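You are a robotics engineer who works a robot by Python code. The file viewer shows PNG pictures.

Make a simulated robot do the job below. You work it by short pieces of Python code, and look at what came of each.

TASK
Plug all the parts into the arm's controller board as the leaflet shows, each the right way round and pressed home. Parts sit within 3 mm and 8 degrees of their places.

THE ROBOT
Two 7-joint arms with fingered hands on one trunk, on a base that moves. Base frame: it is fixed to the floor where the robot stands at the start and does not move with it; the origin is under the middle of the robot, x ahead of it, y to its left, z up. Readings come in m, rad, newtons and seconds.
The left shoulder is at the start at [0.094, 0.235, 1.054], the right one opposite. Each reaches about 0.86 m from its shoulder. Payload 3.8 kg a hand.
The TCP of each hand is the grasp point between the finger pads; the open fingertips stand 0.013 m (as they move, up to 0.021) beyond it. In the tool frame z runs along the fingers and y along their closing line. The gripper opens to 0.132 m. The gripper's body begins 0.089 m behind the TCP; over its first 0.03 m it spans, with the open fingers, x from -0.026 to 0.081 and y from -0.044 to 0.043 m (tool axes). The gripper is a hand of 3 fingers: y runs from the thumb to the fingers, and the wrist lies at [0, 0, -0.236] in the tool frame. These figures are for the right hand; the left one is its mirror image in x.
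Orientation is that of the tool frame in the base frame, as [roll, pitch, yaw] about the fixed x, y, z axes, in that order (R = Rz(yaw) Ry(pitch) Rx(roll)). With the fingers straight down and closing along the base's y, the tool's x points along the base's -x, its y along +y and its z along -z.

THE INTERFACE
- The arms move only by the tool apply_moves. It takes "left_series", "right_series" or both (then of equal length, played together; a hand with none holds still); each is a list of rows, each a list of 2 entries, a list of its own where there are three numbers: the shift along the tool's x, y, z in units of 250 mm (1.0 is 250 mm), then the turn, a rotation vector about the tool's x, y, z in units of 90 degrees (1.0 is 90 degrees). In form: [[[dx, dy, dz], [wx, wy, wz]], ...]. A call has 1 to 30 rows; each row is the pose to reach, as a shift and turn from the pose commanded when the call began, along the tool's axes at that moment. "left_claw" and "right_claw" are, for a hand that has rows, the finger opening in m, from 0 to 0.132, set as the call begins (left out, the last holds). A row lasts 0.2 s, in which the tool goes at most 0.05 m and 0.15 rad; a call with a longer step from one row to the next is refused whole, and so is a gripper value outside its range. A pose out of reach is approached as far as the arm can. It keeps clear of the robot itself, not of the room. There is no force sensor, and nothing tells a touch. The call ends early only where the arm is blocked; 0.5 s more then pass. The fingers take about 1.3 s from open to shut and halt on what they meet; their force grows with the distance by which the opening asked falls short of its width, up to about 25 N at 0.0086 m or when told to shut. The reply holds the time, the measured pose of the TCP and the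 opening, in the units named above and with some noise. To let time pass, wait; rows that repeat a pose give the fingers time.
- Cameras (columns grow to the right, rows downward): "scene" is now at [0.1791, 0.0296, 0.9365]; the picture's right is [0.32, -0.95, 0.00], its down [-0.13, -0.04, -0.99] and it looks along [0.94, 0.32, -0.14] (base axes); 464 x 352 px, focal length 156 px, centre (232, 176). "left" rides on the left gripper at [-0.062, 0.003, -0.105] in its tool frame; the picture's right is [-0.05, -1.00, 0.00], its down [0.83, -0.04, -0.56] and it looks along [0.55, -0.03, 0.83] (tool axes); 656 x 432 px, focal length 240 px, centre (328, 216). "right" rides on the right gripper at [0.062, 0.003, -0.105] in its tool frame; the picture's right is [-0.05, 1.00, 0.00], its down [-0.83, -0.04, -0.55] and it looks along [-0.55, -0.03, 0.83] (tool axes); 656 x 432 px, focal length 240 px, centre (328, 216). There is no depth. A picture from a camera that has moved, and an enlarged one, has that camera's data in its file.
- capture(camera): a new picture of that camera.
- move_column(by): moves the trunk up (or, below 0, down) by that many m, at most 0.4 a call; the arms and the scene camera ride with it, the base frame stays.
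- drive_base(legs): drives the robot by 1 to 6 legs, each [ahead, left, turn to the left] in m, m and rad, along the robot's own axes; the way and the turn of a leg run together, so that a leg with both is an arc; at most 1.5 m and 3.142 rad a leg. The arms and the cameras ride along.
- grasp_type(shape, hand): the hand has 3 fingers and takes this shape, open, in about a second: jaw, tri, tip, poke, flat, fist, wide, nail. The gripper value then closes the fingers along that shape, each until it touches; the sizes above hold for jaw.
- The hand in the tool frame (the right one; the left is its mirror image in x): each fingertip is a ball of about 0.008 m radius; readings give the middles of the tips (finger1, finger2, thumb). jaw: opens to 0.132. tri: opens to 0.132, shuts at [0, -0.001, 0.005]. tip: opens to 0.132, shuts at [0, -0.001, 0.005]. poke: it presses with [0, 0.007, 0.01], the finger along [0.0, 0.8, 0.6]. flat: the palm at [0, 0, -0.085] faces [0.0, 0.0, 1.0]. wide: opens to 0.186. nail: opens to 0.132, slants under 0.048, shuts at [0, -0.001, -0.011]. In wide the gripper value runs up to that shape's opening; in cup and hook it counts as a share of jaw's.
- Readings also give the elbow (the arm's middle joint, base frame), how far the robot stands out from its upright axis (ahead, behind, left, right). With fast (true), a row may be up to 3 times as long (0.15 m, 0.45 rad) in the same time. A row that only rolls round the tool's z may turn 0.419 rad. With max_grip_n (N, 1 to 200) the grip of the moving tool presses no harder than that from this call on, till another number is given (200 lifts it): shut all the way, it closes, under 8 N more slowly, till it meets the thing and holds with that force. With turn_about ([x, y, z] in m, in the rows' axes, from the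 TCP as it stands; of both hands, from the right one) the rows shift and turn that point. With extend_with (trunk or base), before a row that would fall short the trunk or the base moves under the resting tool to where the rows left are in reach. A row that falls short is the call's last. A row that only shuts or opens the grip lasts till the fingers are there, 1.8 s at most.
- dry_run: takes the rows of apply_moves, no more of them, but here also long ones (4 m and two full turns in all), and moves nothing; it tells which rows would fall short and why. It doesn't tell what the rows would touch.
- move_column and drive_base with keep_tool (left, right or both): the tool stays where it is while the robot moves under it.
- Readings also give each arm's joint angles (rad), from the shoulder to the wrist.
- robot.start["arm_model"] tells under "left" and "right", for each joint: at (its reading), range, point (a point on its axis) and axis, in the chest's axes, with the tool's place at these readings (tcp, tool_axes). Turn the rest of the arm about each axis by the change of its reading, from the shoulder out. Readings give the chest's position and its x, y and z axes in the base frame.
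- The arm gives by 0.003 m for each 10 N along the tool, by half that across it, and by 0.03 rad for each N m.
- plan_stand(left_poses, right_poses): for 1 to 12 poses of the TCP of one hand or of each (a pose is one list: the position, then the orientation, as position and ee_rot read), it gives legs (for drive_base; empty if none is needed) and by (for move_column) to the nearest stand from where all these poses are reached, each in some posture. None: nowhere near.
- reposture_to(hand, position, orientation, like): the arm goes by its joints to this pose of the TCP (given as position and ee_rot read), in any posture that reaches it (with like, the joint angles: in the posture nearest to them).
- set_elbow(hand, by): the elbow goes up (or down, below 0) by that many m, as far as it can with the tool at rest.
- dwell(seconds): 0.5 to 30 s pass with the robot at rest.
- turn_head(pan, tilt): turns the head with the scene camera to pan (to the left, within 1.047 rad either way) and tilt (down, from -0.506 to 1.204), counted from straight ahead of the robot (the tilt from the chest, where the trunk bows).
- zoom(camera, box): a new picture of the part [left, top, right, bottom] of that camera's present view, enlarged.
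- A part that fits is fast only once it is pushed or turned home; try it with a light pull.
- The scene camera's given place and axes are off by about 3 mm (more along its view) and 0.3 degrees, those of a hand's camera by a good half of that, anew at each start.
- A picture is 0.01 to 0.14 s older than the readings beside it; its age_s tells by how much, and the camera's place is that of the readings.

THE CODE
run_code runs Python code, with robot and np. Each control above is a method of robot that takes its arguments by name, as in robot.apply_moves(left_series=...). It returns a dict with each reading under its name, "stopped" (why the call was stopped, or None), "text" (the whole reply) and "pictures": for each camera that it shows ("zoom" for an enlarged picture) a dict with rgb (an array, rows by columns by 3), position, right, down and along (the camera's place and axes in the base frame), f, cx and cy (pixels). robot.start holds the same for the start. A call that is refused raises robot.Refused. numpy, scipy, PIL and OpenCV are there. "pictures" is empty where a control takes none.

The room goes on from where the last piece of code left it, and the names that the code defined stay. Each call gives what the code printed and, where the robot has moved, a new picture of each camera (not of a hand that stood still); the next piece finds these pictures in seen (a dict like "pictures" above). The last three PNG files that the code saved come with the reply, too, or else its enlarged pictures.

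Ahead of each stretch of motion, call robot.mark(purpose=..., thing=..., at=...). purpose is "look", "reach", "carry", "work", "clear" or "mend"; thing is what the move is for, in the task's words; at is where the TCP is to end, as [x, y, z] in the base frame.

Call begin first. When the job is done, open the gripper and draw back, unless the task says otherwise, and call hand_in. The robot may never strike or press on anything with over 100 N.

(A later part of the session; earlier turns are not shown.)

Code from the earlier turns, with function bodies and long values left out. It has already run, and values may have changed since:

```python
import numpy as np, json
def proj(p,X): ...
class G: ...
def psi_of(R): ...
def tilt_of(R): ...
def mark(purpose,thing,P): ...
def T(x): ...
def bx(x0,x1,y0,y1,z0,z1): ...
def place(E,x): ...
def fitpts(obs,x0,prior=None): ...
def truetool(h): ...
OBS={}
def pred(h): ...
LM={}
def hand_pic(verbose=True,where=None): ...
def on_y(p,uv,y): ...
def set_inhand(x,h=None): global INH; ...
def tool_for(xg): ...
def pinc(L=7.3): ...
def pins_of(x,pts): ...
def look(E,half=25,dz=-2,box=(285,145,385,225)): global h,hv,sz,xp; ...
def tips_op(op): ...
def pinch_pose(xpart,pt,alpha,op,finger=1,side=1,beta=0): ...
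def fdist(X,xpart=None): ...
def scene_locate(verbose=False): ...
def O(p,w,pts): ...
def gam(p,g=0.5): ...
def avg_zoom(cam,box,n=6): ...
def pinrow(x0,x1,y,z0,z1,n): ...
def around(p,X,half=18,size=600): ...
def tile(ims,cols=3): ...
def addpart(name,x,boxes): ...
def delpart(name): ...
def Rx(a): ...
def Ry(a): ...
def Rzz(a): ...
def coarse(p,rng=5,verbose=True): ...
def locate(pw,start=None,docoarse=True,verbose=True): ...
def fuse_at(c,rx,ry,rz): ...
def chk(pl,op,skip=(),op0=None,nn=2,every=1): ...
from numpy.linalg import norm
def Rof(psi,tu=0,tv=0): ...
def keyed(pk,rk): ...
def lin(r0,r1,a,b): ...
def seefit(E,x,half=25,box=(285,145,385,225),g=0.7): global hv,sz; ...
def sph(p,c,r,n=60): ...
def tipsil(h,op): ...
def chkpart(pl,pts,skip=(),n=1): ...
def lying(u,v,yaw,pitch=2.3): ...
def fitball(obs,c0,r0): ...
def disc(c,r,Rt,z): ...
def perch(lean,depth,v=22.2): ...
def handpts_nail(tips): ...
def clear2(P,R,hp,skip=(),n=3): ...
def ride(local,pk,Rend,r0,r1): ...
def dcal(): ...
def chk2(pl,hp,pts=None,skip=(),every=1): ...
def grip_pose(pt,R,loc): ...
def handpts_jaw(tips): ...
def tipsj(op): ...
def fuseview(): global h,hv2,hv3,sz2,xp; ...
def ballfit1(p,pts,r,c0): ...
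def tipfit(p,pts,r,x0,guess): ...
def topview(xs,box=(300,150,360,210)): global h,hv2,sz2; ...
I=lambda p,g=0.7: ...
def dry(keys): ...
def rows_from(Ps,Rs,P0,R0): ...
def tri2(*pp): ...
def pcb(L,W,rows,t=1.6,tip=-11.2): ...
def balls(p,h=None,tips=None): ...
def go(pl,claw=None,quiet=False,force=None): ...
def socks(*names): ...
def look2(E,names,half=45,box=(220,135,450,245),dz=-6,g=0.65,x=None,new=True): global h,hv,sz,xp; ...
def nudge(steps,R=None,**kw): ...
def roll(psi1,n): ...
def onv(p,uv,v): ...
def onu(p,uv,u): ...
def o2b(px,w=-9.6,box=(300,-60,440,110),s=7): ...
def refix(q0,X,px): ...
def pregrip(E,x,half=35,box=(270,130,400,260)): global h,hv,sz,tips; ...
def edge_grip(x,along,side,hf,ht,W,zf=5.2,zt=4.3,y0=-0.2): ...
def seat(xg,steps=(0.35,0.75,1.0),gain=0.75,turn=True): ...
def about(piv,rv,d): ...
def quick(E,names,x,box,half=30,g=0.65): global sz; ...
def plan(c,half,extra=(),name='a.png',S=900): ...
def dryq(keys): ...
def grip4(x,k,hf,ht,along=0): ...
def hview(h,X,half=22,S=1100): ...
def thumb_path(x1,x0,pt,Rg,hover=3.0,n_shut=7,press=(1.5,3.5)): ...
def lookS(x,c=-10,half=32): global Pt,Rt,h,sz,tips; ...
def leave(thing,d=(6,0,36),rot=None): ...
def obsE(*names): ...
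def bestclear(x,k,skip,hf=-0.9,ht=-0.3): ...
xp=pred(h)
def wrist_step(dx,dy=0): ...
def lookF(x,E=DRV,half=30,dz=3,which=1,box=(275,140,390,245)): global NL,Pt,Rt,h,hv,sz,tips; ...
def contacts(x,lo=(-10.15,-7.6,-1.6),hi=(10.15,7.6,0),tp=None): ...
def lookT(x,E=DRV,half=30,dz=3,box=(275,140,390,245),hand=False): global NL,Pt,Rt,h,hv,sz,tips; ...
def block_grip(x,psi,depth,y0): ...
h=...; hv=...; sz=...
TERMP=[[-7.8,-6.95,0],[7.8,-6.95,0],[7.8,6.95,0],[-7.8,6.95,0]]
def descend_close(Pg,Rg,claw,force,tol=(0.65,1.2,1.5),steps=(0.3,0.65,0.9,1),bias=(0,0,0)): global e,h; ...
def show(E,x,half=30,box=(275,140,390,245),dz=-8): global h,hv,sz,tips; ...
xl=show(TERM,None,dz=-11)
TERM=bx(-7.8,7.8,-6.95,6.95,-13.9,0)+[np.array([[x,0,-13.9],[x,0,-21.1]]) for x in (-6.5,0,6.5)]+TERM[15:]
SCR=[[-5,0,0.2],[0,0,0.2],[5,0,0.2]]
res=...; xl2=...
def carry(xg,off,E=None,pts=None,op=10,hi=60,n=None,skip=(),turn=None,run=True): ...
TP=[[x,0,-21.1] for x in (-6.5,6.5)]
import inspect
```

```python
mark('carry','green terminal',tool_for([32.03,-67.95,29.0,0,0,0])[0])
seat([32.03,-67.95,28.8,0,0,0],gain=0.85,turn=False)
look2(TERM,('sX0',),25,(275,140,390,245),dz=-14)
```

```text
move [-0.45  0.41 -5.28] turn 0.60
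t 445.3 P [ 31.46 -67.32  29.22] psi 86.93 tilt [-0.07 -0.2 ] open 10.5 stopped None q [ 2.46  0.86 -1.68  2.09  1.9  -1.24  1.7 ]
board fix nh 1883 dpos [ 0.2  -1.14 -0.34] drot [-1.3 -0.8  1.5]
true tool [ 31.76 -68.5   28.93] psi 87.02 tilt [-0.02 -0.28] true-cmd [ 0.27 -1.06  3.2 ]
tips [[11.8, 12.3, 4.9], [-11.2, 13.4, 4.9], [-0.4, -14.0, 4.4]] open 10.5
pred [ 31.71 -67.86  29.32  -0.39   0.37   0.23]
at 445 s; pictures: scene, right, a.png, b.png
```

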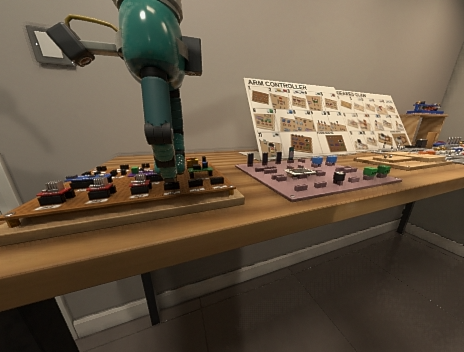

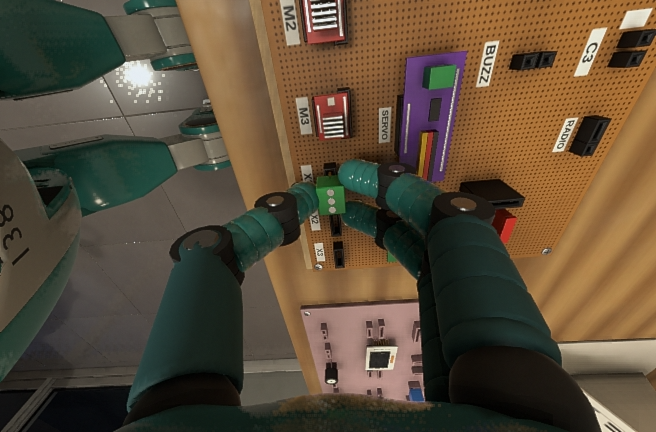

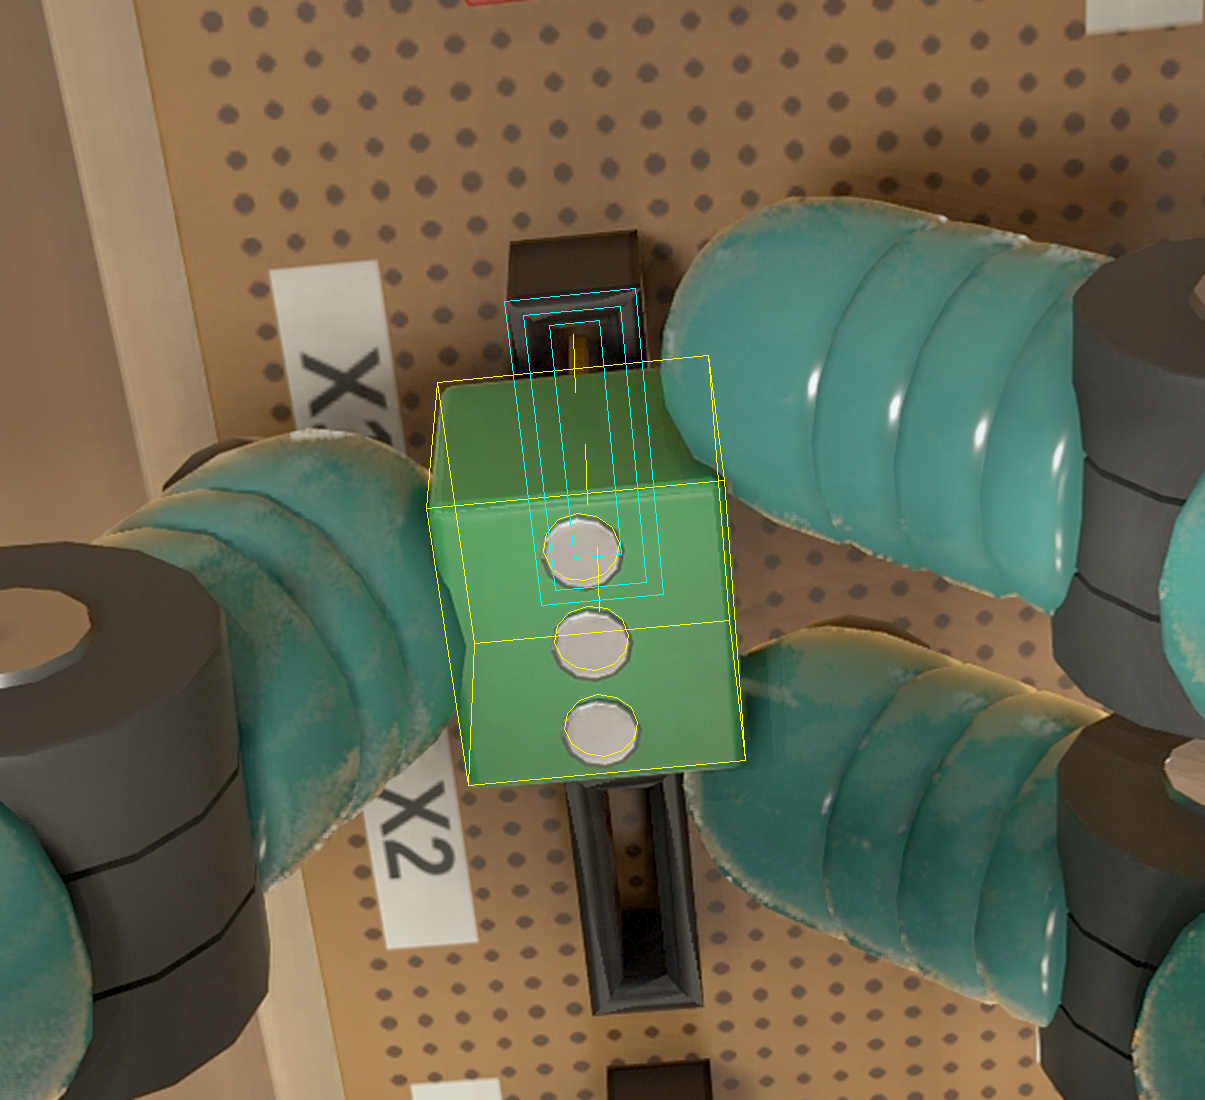

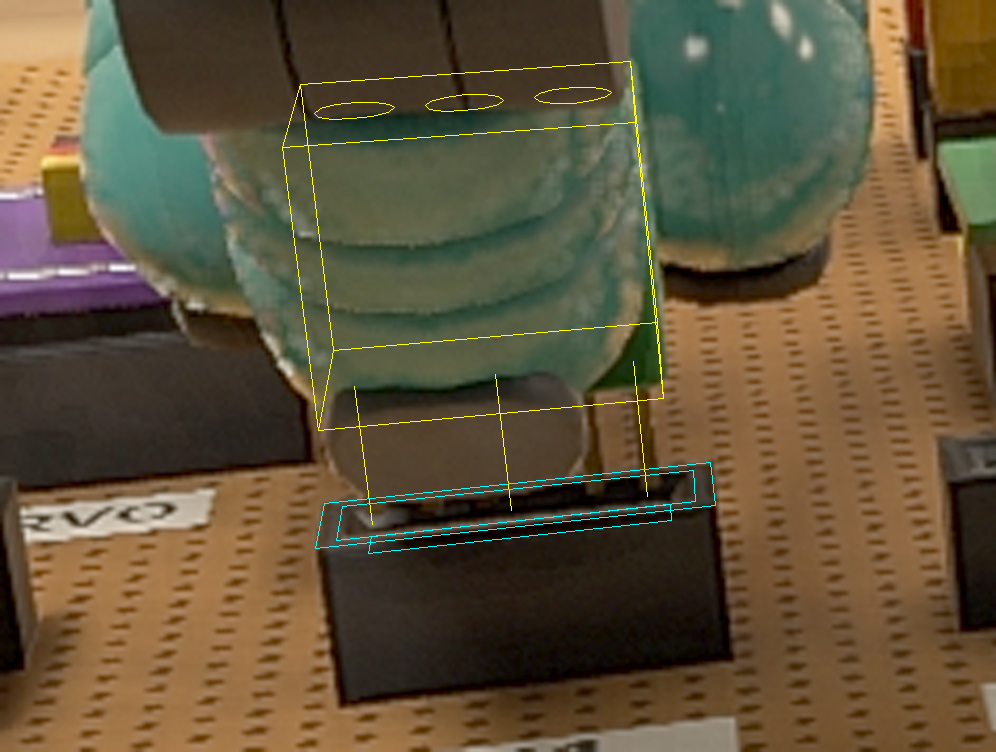

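```python
mark('work','green terminal',G.cmd[0]+[0,0,-11])
nudge([(0,0,-0.3),(0.1,0,-0.8),(0.1,0,-1.5),(0.15,0,-3),(0.2,0,-4.5),(0.2,0,-6)],claw=0,force=18)
look2(TERM,('sX0',),25,(275,140,390,245),dz=-12)
```

```text
t 446.9 P [ 30.68 -66.33  24.82] psi 86.93 tilt [-0.18 -0.08] open 10.4 stopped None q [ 2.46  0.85 -1.7   2.09  1.89 -1.22  1.71]
board fix nh 1880 dpos [ 0.47 -1.8   0.59] drot [-1.6 -1.7  1.8]
true tool [ 31.33 -68.19  25.51] psi 87.03 tilt [-0.08 -0.17] true-cmd [-0.36 -0.75  5.78]
tips [[11.8, 12.3, 4.9], [-11.9, 11.7, 4.1], [0.4, -11.9, 2.2]] open 10.4
pred [ 31.29 -67.55  25.9   -0.29   0.42   0.24]
at 447 s; pictures: scene, right, a.png, b.png
```

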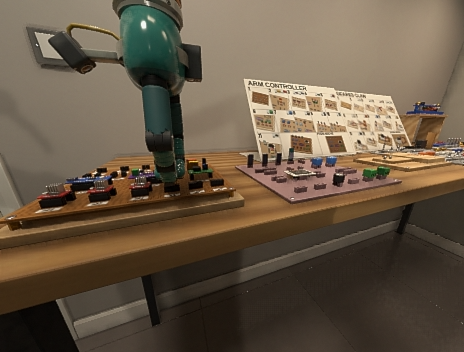

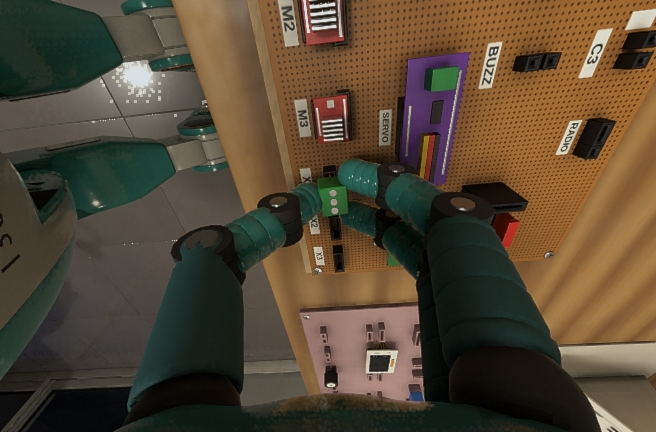

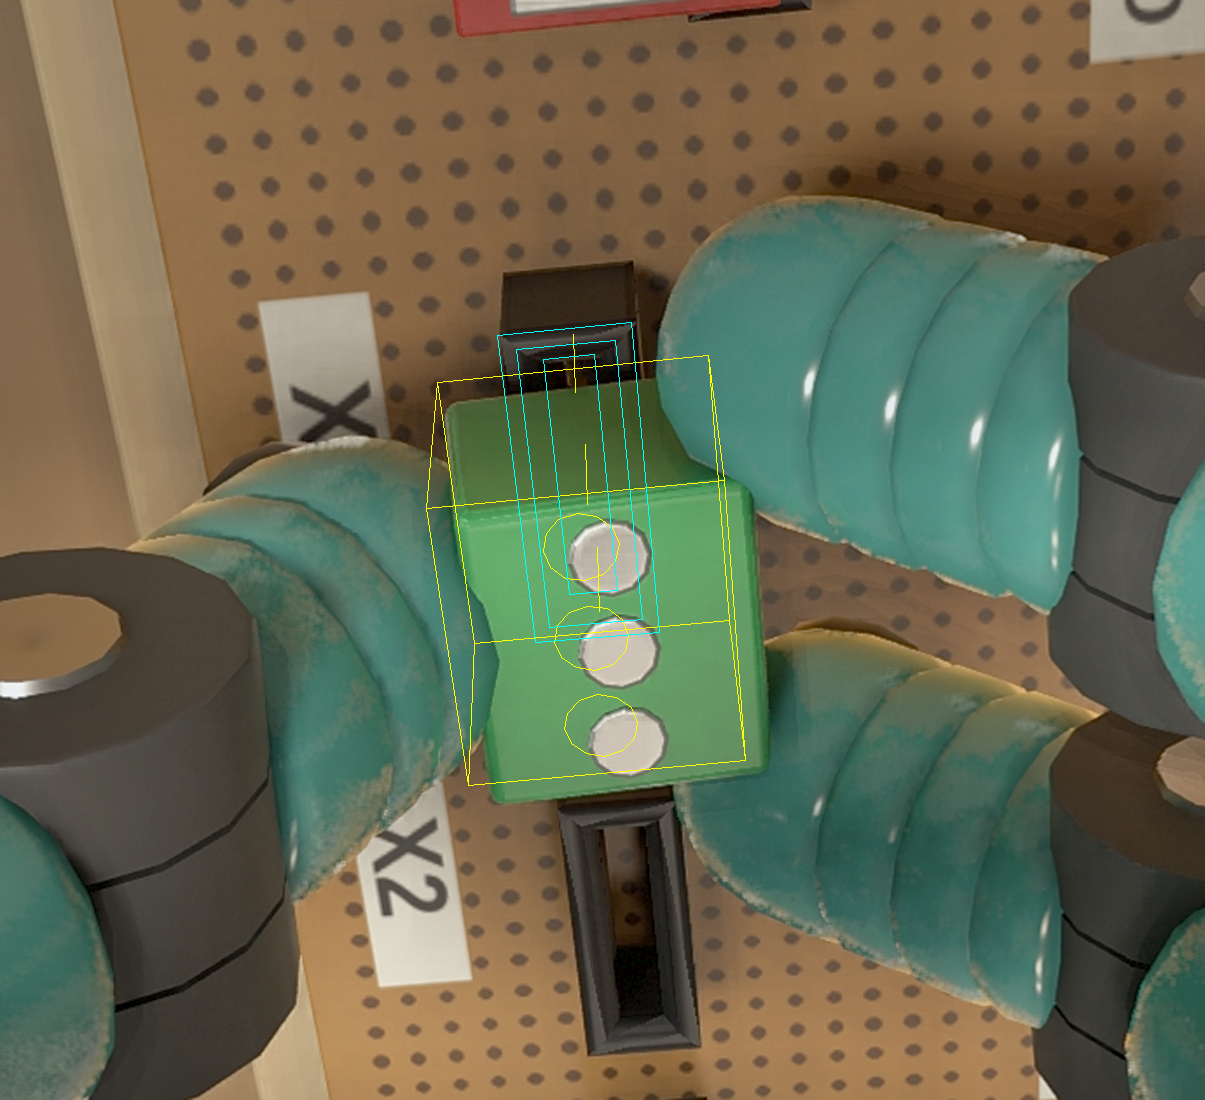

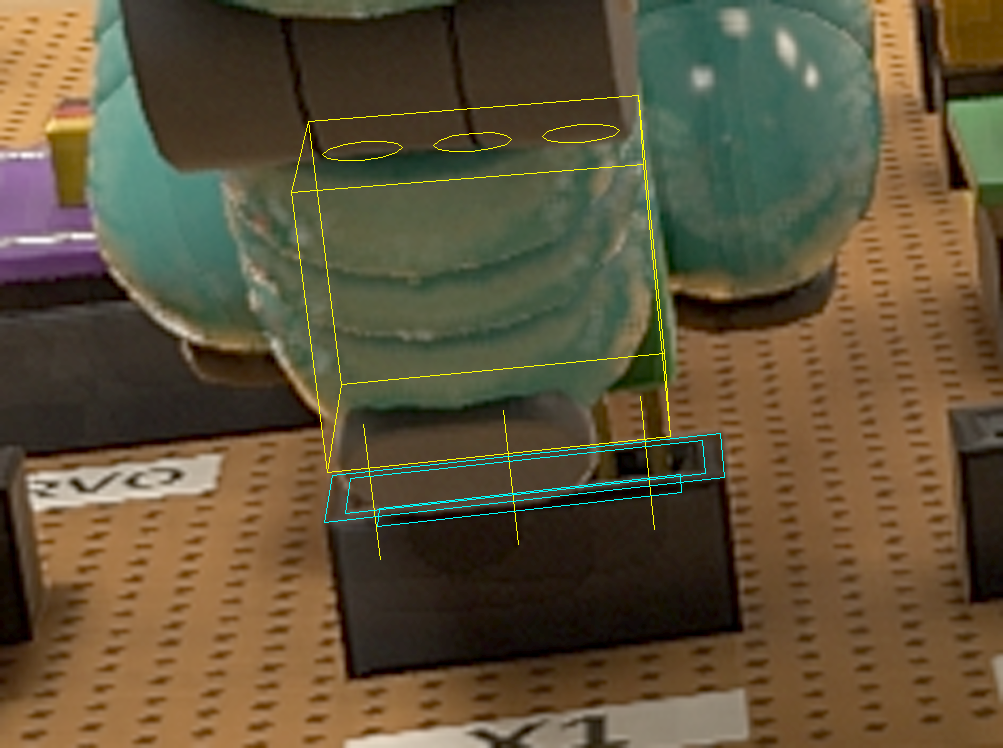

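```python
print(np.array(TP).round(2) if not isinstance(TP,dict) else TP); print(SCR if len(str(SCR))<400 else type(SCR))
print(np.array(TERM).shape, np.array(TERM).reshape(-1,3).min(0),np.array(TERM).reshape(-1,3).max(0))
```

```text
[[ -6.5   0.  -21.1]
 [  6.5   0.  -21.1]]
[[-5, 0, 0.2], [0, 0, 0.2], [5, 0, 0.2]]
(51, 2, 3) [ -7.8   -6.95 -21.1 ] [7.8  6.95 0.  ]
at 447 s; pictures: none, as the robot has not moved
```

```python
S=np.array(SCR,float)
obs=[(hv,[[-5,0,0.2],[0,0,0.2],[5,0,0.2],[-7.8,-6.95,-13.9],[7.8,-6.95,0],[7.8,6.95,0],[-7.8,6.95,0]],[(610,557),(619,652),(628,741),(445,403),(491,803),(771,771),(752,482)]),
     (sz,[[7.8,6.95,-13.9]],[(668,384)])]
print(proj(sz,np.array([[7.8,6.95,-13.9],[7.8,-6.95,-13.9],[7.8,0,-13.9]])@T(xp)[1].T+xp[:3]))
x,res=fitpts(obs[:1],xp,prior=[3,3,3,10,10,10]);print(x.round(2),np.round(res,2))
print(place(np.array([TP]),x).round(2))
look2(TERM,('sX0',),25,(275,140,390,245),dz=-12,x=x,new=False)
```

```text
[[664.8222 353.8273]
 [671.3516 437.0871]
 [667.9857 394.1671]]
[ 31.41 -66.32  26.82  -4.3   -2.03  -0.17] [-0.03 -0.01 -0.03 -0.06 -0.04 -0.01  0.01  0.    0.04  0.05 -0.01 -0.02  0.04  0.04  0.01  0.06  0.05 -0.06 -0.04 -0.01]
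Traceback (most recent call last):
  File "code317", line 6, in <module>
    print(place(np.array([TP]),x).round(2))
          ^^^^^^^^^^^^^^^^^^^^^^^^^^^^^
AttributeError: 'list' object has no attribute 'round'. Did you mean: 'count'?
at 447 s; pictures: none, as the robot has not moved
```

```python
print(np.array(place(np.array([TP]),x)).round(2))
look2(TERM,('sX0',),25,(275,140,390,245),dz=-12,x=x,new=False)
```

```text
[[[ 25.66 -67.89   5.56]
  [ 38.65 -67.92   6.02]]]
pred [ 31.41 -66.32  26.82  -4.3   -2.03  -0.17]
at 447 s; pictures: a.png, b.png
```

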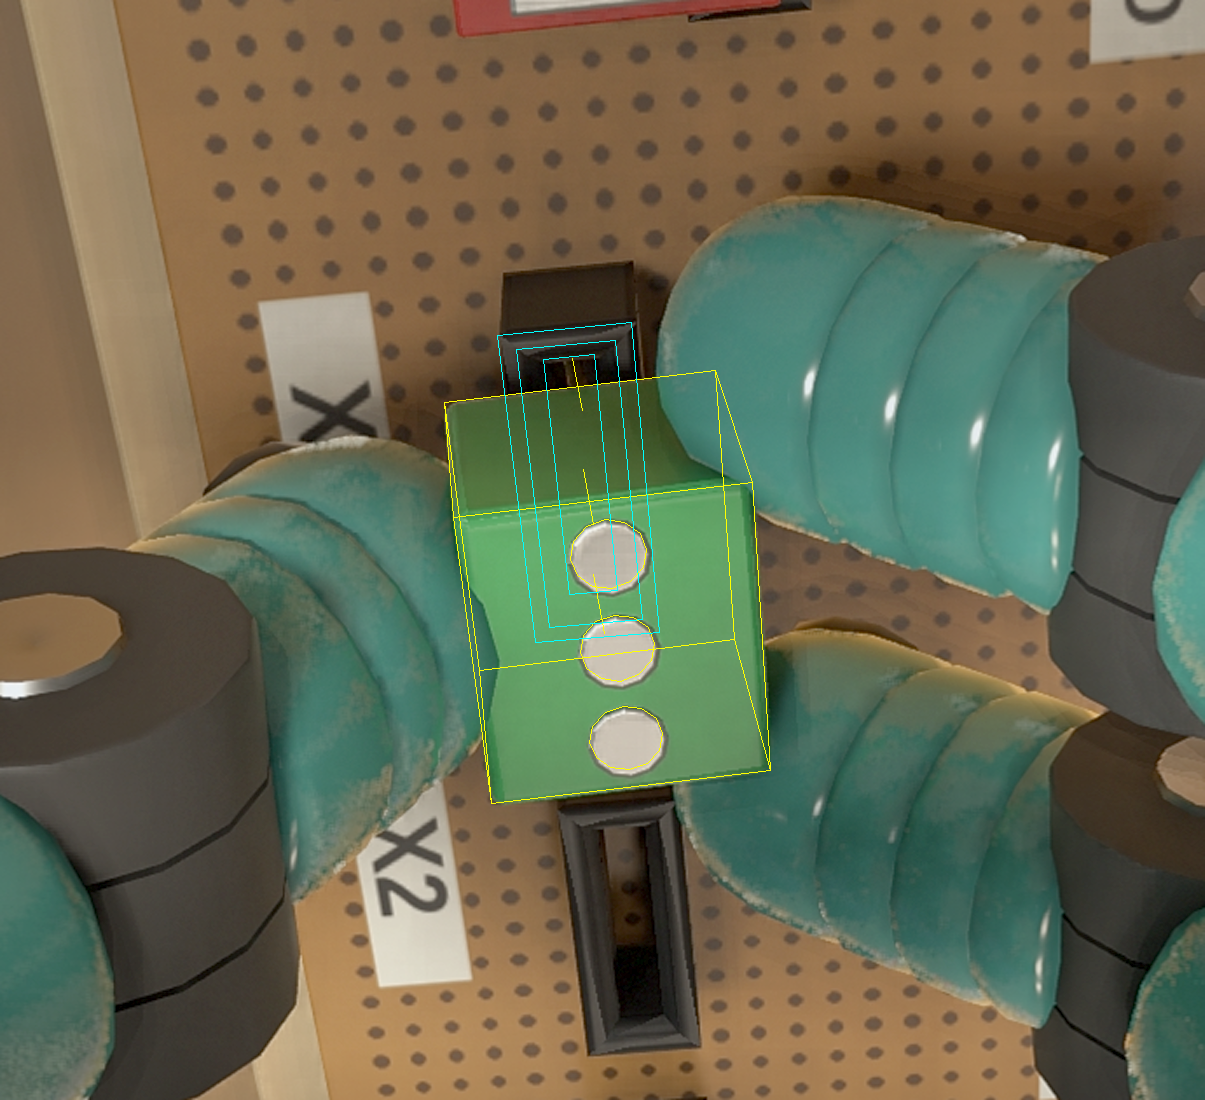

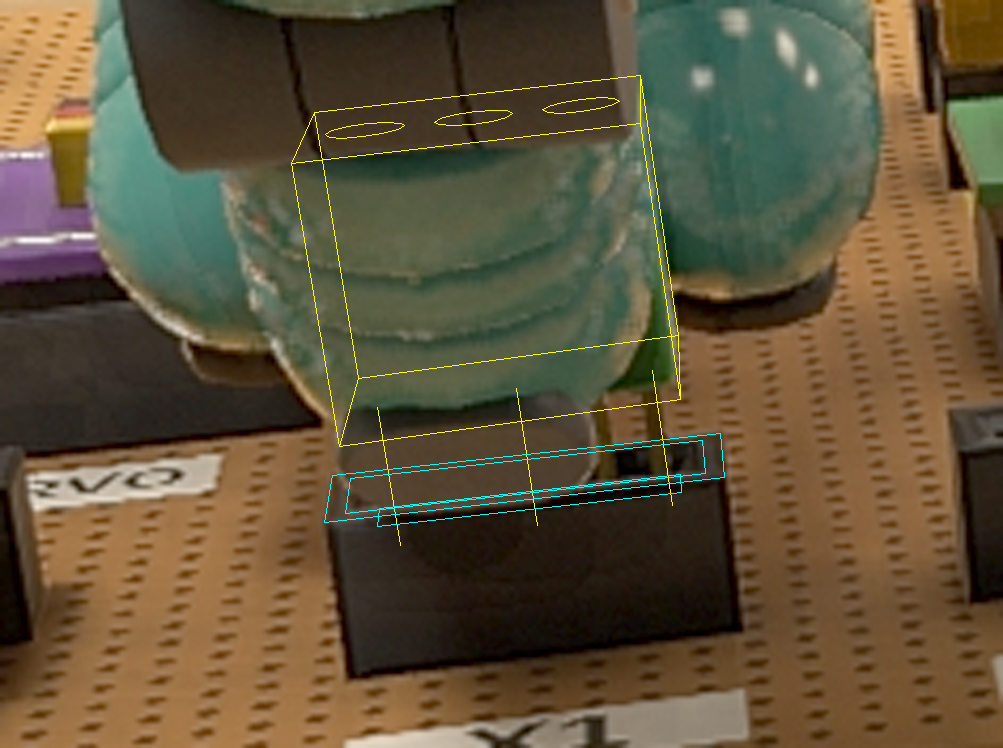

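```python
nudge([(0.4,-0.9,-0.3),(0.7,-1.6,-1.2),(0.9,-2.0,-3),(1.0,-2.2,-5),(1.1,-2.3,-6.5)],claw=0,force=200)
look2(TERM,('sX0',),25,(275,140,390,245),dz=-10)
```

```text
t 448.4 P [ 32.06 -68.43  20.32] psi 86.93 tilt [-0.16  0.16] open 10.6 stopped None q [ 2.45  0.85 -1.7   2.1   1.87 -1.21  1.72]
board fix nh 1823 dpos [ 0.16 -0.44 -0.3 ] drot [-1.8  1.1  1.9]
true tool [ 32.11 -68.95  19.96] psi 87.04 tilt [-0.23  0.05] true-cmd [-0.68  0.79  6.72]
tips [[11.8, 12.3, 4.9], [-11.9, 11.7, 4.1], [0.8, -11.3, 3.1]] open 10.6
pred [ 32.07 -68.31  20.35  -0.06   0.57   0.25]
at 448 s; pictures: scene, right, a.png, b.png
```

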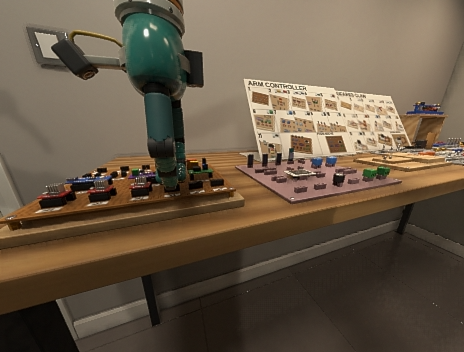

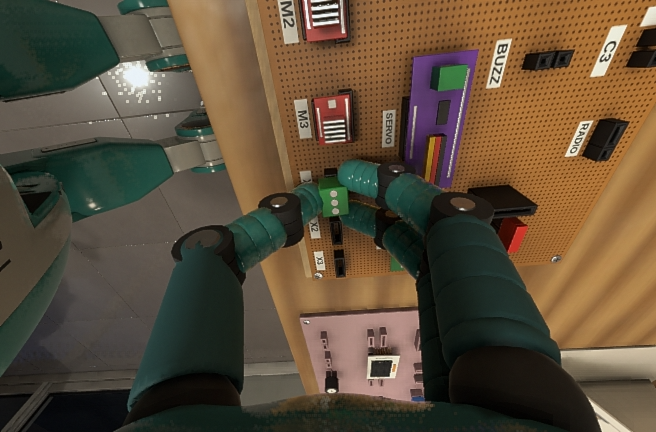

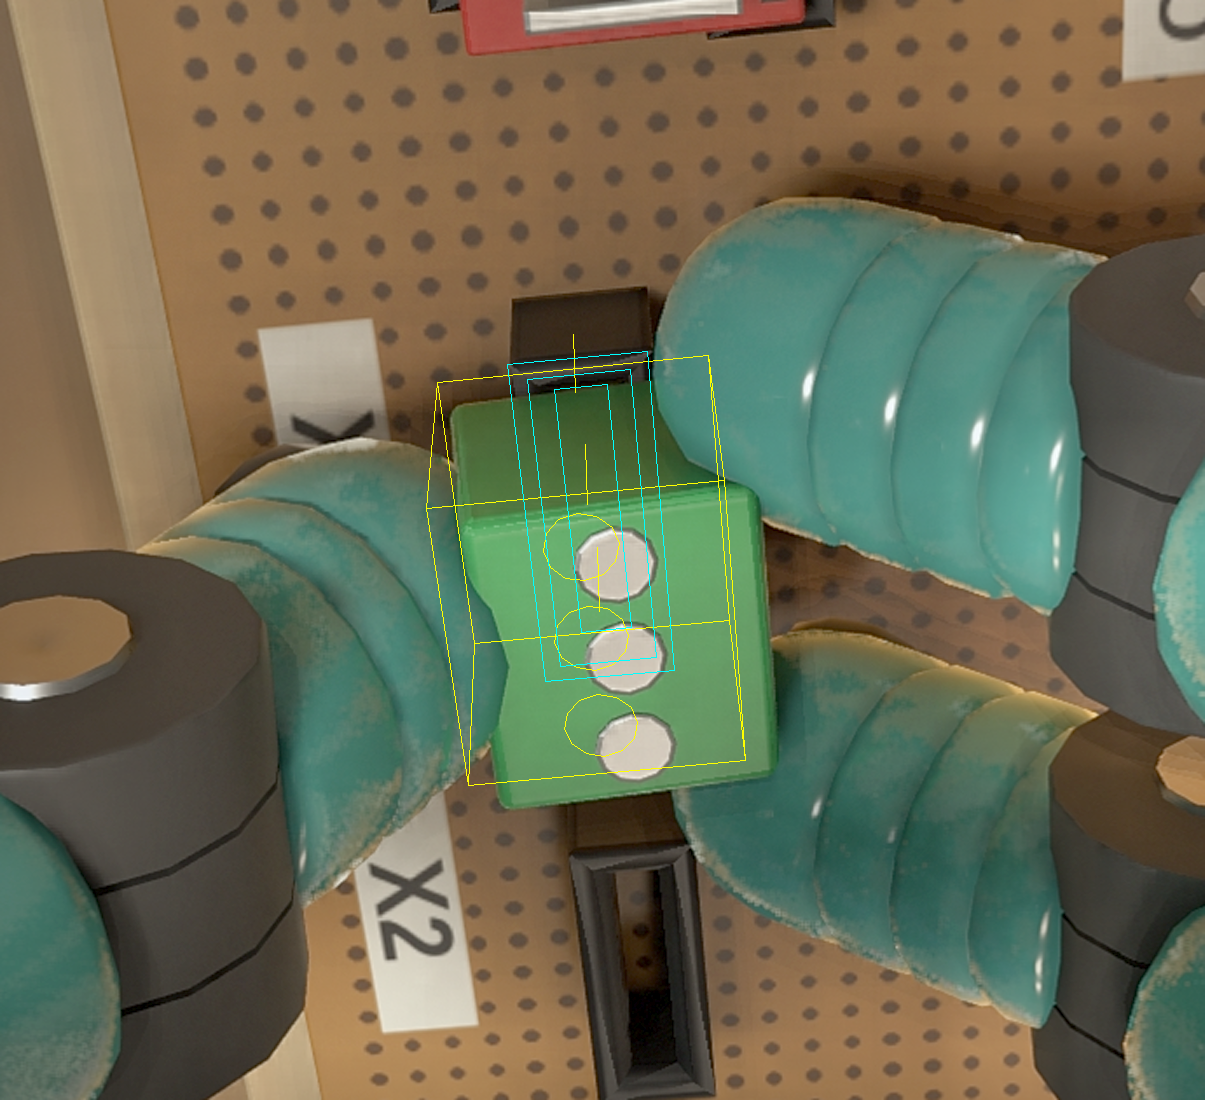

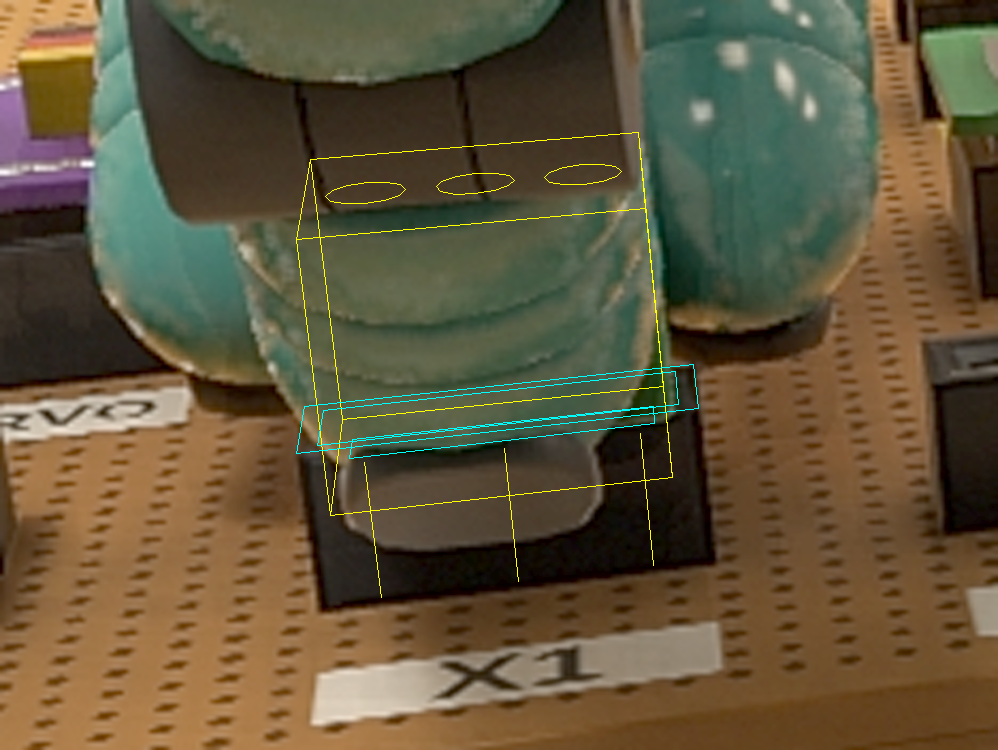

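```python
TPT=[[-5,0,0.2],[0,0,0.2],[5,0,0.2],[-7.8,-6.95,-13.9],[7.8,-6.95,0],[7.8,6.95,0],[-7.8,6.95,0]]
obs=[(hv,TPT,[(616,565),(626,657),(636,746),(450,407),(500,809),(779,776),(759,486)])]
x,res=fitpts(obs[:1],xp,prior=[3,3,3,10,10,10]);print(x.round(2),np.round(res,2))
print(np.array(place(np.array([TP]),x)).round(2))
look2(TERM,('sX0',),25,(275,140,390,245),dz=-12,x=x,new=False)
```

```text
[ 32.28 -66.75  21.73  -4.02  -1.3    0.32] [-0.01 -0.09 -0.02 -0.02 -0.04  0.    0.02  0.01  0.    0.06  0.03 -0.07  0.02  0.1   0.01  0.08  0.07 -0.06 -0.03  0.  ]
[[[ 26.27 -68.26   0.54]
  [ 39.26 -68.19   0.83]]]
pred [ 32.28 -66.75  21.73  -4.02  -1.3    0.32]
at 448 s; pictures: a.png, b.png
```

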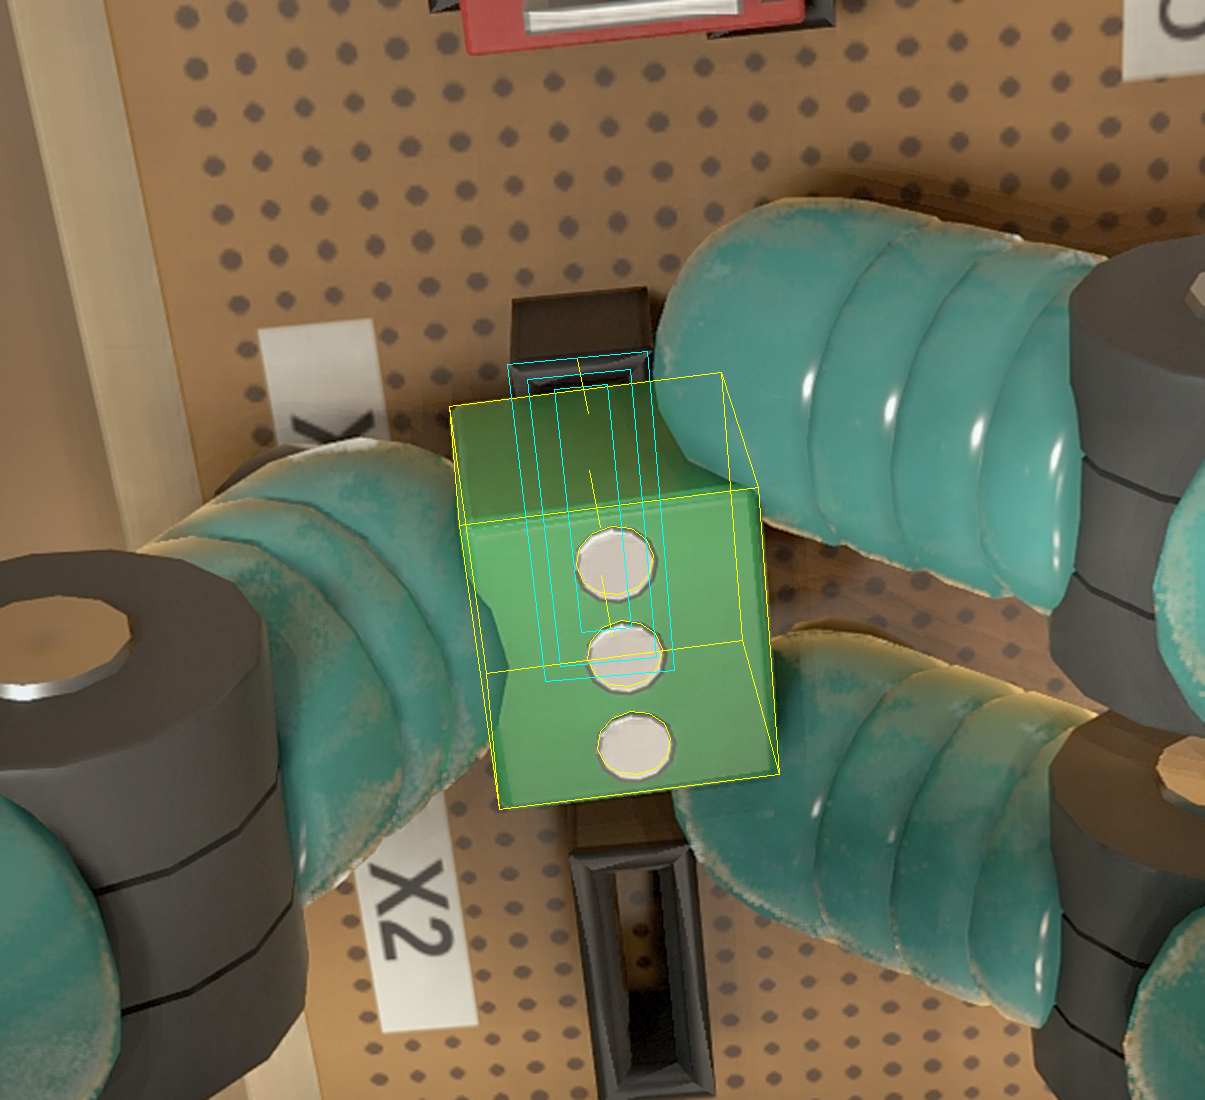

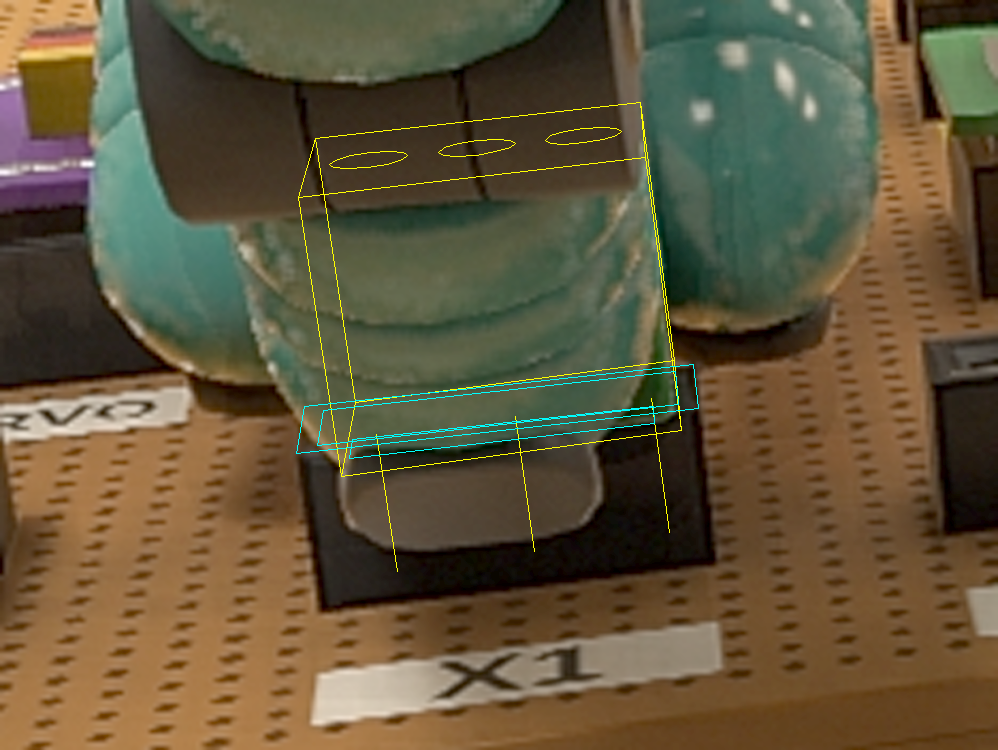

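```python
nudge([(0,0.3,-1.2),(0,0.5,-2.3),(0,0.5,-2.3)])
h1=hand_pic()
nudge([(-0.3,0.5,3),(-0.8,0.8,6),(-0.9,0.8,8.2)])
look2(TERM,('sX0',),25,(275,140,390,245),dz=-12,x=[32.03,-67.95,22.3,0,0,0])
```

```text
t 449.0 P [ 32.17 -68.51  19.82] psi 86.93 tilt [-0.28  0.22] open 10.6 stopped None q [ 2.45  0.85 -1.7   2.11  1.87 -1.2   1.72]
board fix nh 1826 dpos [ 0.06 -0.52 -0.29] drot [-1.   0.4  1.7]
true tool [ 32.19 -69.03  19.5 ] psi 87.03 tilt [-0.3   0.16] true-cmd [-0.6   0.21  8.57]
t 449.9 P [ 31.99 -68.03  20.72] psi 86.87 tilt [-0.12 -0.08] open 9.9 stopped None q [ 2.45  0.85 -1.7   2.1   1.88 -1.21  1.72]
board fix nh 1822 dpos [ 0.02 -1.02 -0.2 ] drot [-1.2 -1.5  2.7]
true tool [ 32.18 -69.02  20.61] psi 87.03 tilt [-0.03 -0.16] true-cmd [ 0.29 -0.58  1.48]
tips [[11.8, 12.3, 4.9], [-11.9, 11.7, 4.5], [0.8, -11.3, 3.1]] open 9.9
pred [ 32.03 -67.95  22.3    0.     0.     0.  ]
at 450 s; pictures: scene, a.png, b.png
```

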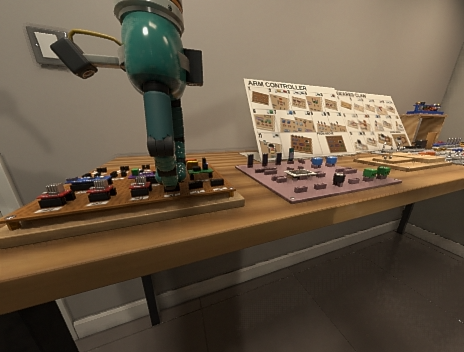

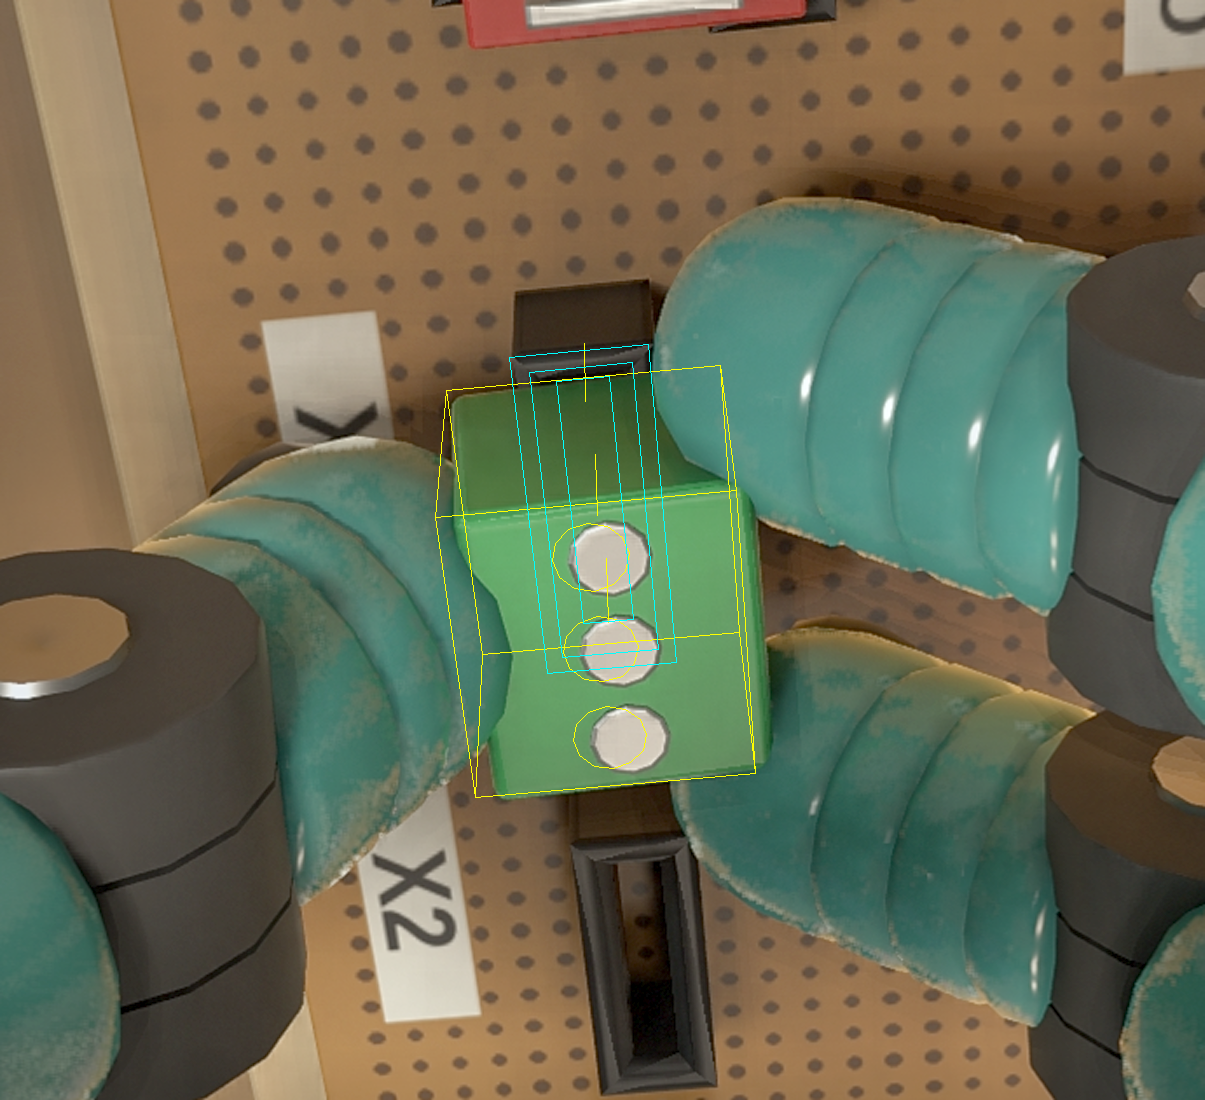

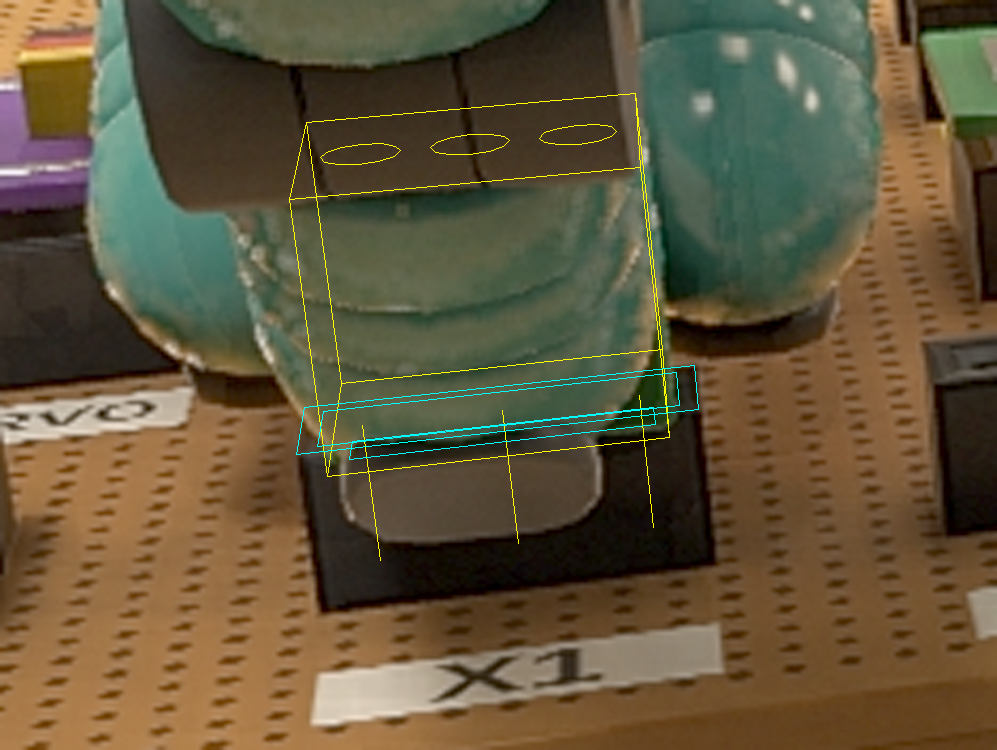

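```python
print(list(OBS.keys()));print(list(LM.keys()))
Pt,Rt=truetool(h)
for op in (15,18,21): print(op,clear2(Pt,Rt,handpts_jaw(tipsj(op)),skip=('sX0',),n=3))
print(OBS['term1'],OBS['term2'])
```

```text
['sdispL', 'sdispR', 'sF10', 'sF20', 's5Va', 's5Vb', 'sRAD', 'sSVa', 'sSVb', 'sCPa', 'sCPb', 'sBZ', 'sC0', 'sC1', 'sC2', 'sK0a', 'sK0b', 'sK1a', 'sK1b', 'sM0a', 'sM0b', 'sM1a', 'sM1b', 'sM2a', 'sM2b', 'sX0', 'sX1', 'sX2', 'board', 'tray', 'yelholder', 'buzz', 'term1', 'term2', 'yellow', 'redholder', 'cap0', 'cap1', 'cap2', 'h1', 'h2', 'hD0a', 'hD0b', 'hD1a', 'hD1b', 'hD2a', 'hD2b', 'rel0', 'rel1', 'red', 'hNa', 'hNb', 'pur.0', 'pur.1', 'pur.2', 'hSL', 'hSR', 'radio', 'nanoH.0', 'nanoH.1', 'nanoH.2', 'disp.0', 'disp.1', 'disp.2', 'hBa', 'hBb', 'buck.0', 'buck.1', 'buck.2', 'M1.0', 'M1.1', 'M3.0', 'M3.1', 'M2.0', 'M2.1']
['buzz', 'scrFL', 'dispL', 'dispR', 'dispO', 'cap0', 'cap1', 'cap2', 'h1', 'h2', 'h3', 'h4', 'term1', 'term2', 'rel0', 'rel1', 'scrBL', 'scrFR', 'h5', 'h6', 'hNa', 'hNb', 'hSL']
15 [(5.8, 'board', 'f2n'), (7.0, 'sX1', 'f2'), (7.8, 'pur.0', 'f1d')]
18 [(5.8, 'board', 'f2n'), (7.4, 'pur.0', 'f1d'), (7.6, 'pur.2', 'f1d')]
21 [(5.8, 'board', 'f2n'), (6.9, 'pur.0', 'f1d'), (7.2, 'pur.2', 'f1d')]
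(array([380.  , -92.8 ,  -6.85]), array([ 8.5 ,  7.  , 11.25]), 0) (array([420.  , -92.8 ,  -6.85]), array([ 8.5 ,  7.  , 11.25]), 0)
at 450 s; pictures: none, as the robot has not moved
```

```python
P0,R0=G.cmd;mark('clear','green terminal',P0+[8,0,34])
a=(psi_of(R0),*tilt_of(R0))
go(keyed([(1,P0+[0,0,-0.5]),(2,P0+[0,0,0]),(3,P0+[0,0,8]),(4,P0+[1.5,0,21]),(5,P0+[8,0,34])],[(3,*a),(5,90,0,0)]),claw=21,force=200)
look2(TERM,('sX0',),25,(275,100,390,205),dz=-10,x=[32.03,-67.95,22.3,0,0,0])
```

```text
rows 5 max step 14.5 mm 0.028 rad
t 452.2 P [ 40.34 -68.21  54.82] psi 89.74 tilt [-0.11 -0.03] open 20.6 stopped None q [ 2.48  0.91 -1.64  2.1   1.95 -1.28  1.63]
board fix nh 1907 dpos [ 0.61 -1.36  0.09] drot [-2.9  0.1  1.3]
true tool [ 40.95 -69.79  54.9 ] psi 89.81 tilt [-0.12 -0.2 ] true-cmd [ 1.06 -1.35  1.77]
tips [[11.7, 17.4, 6.5], [-12.2, 17.8, 4.9], [0.2, -18.9, 4.3]] open 20.6
pred [ 32.03 -67.95  22.3    0.     0.     0.  ]
at 452 s; pictures: scene, right, a.png, b.png
```

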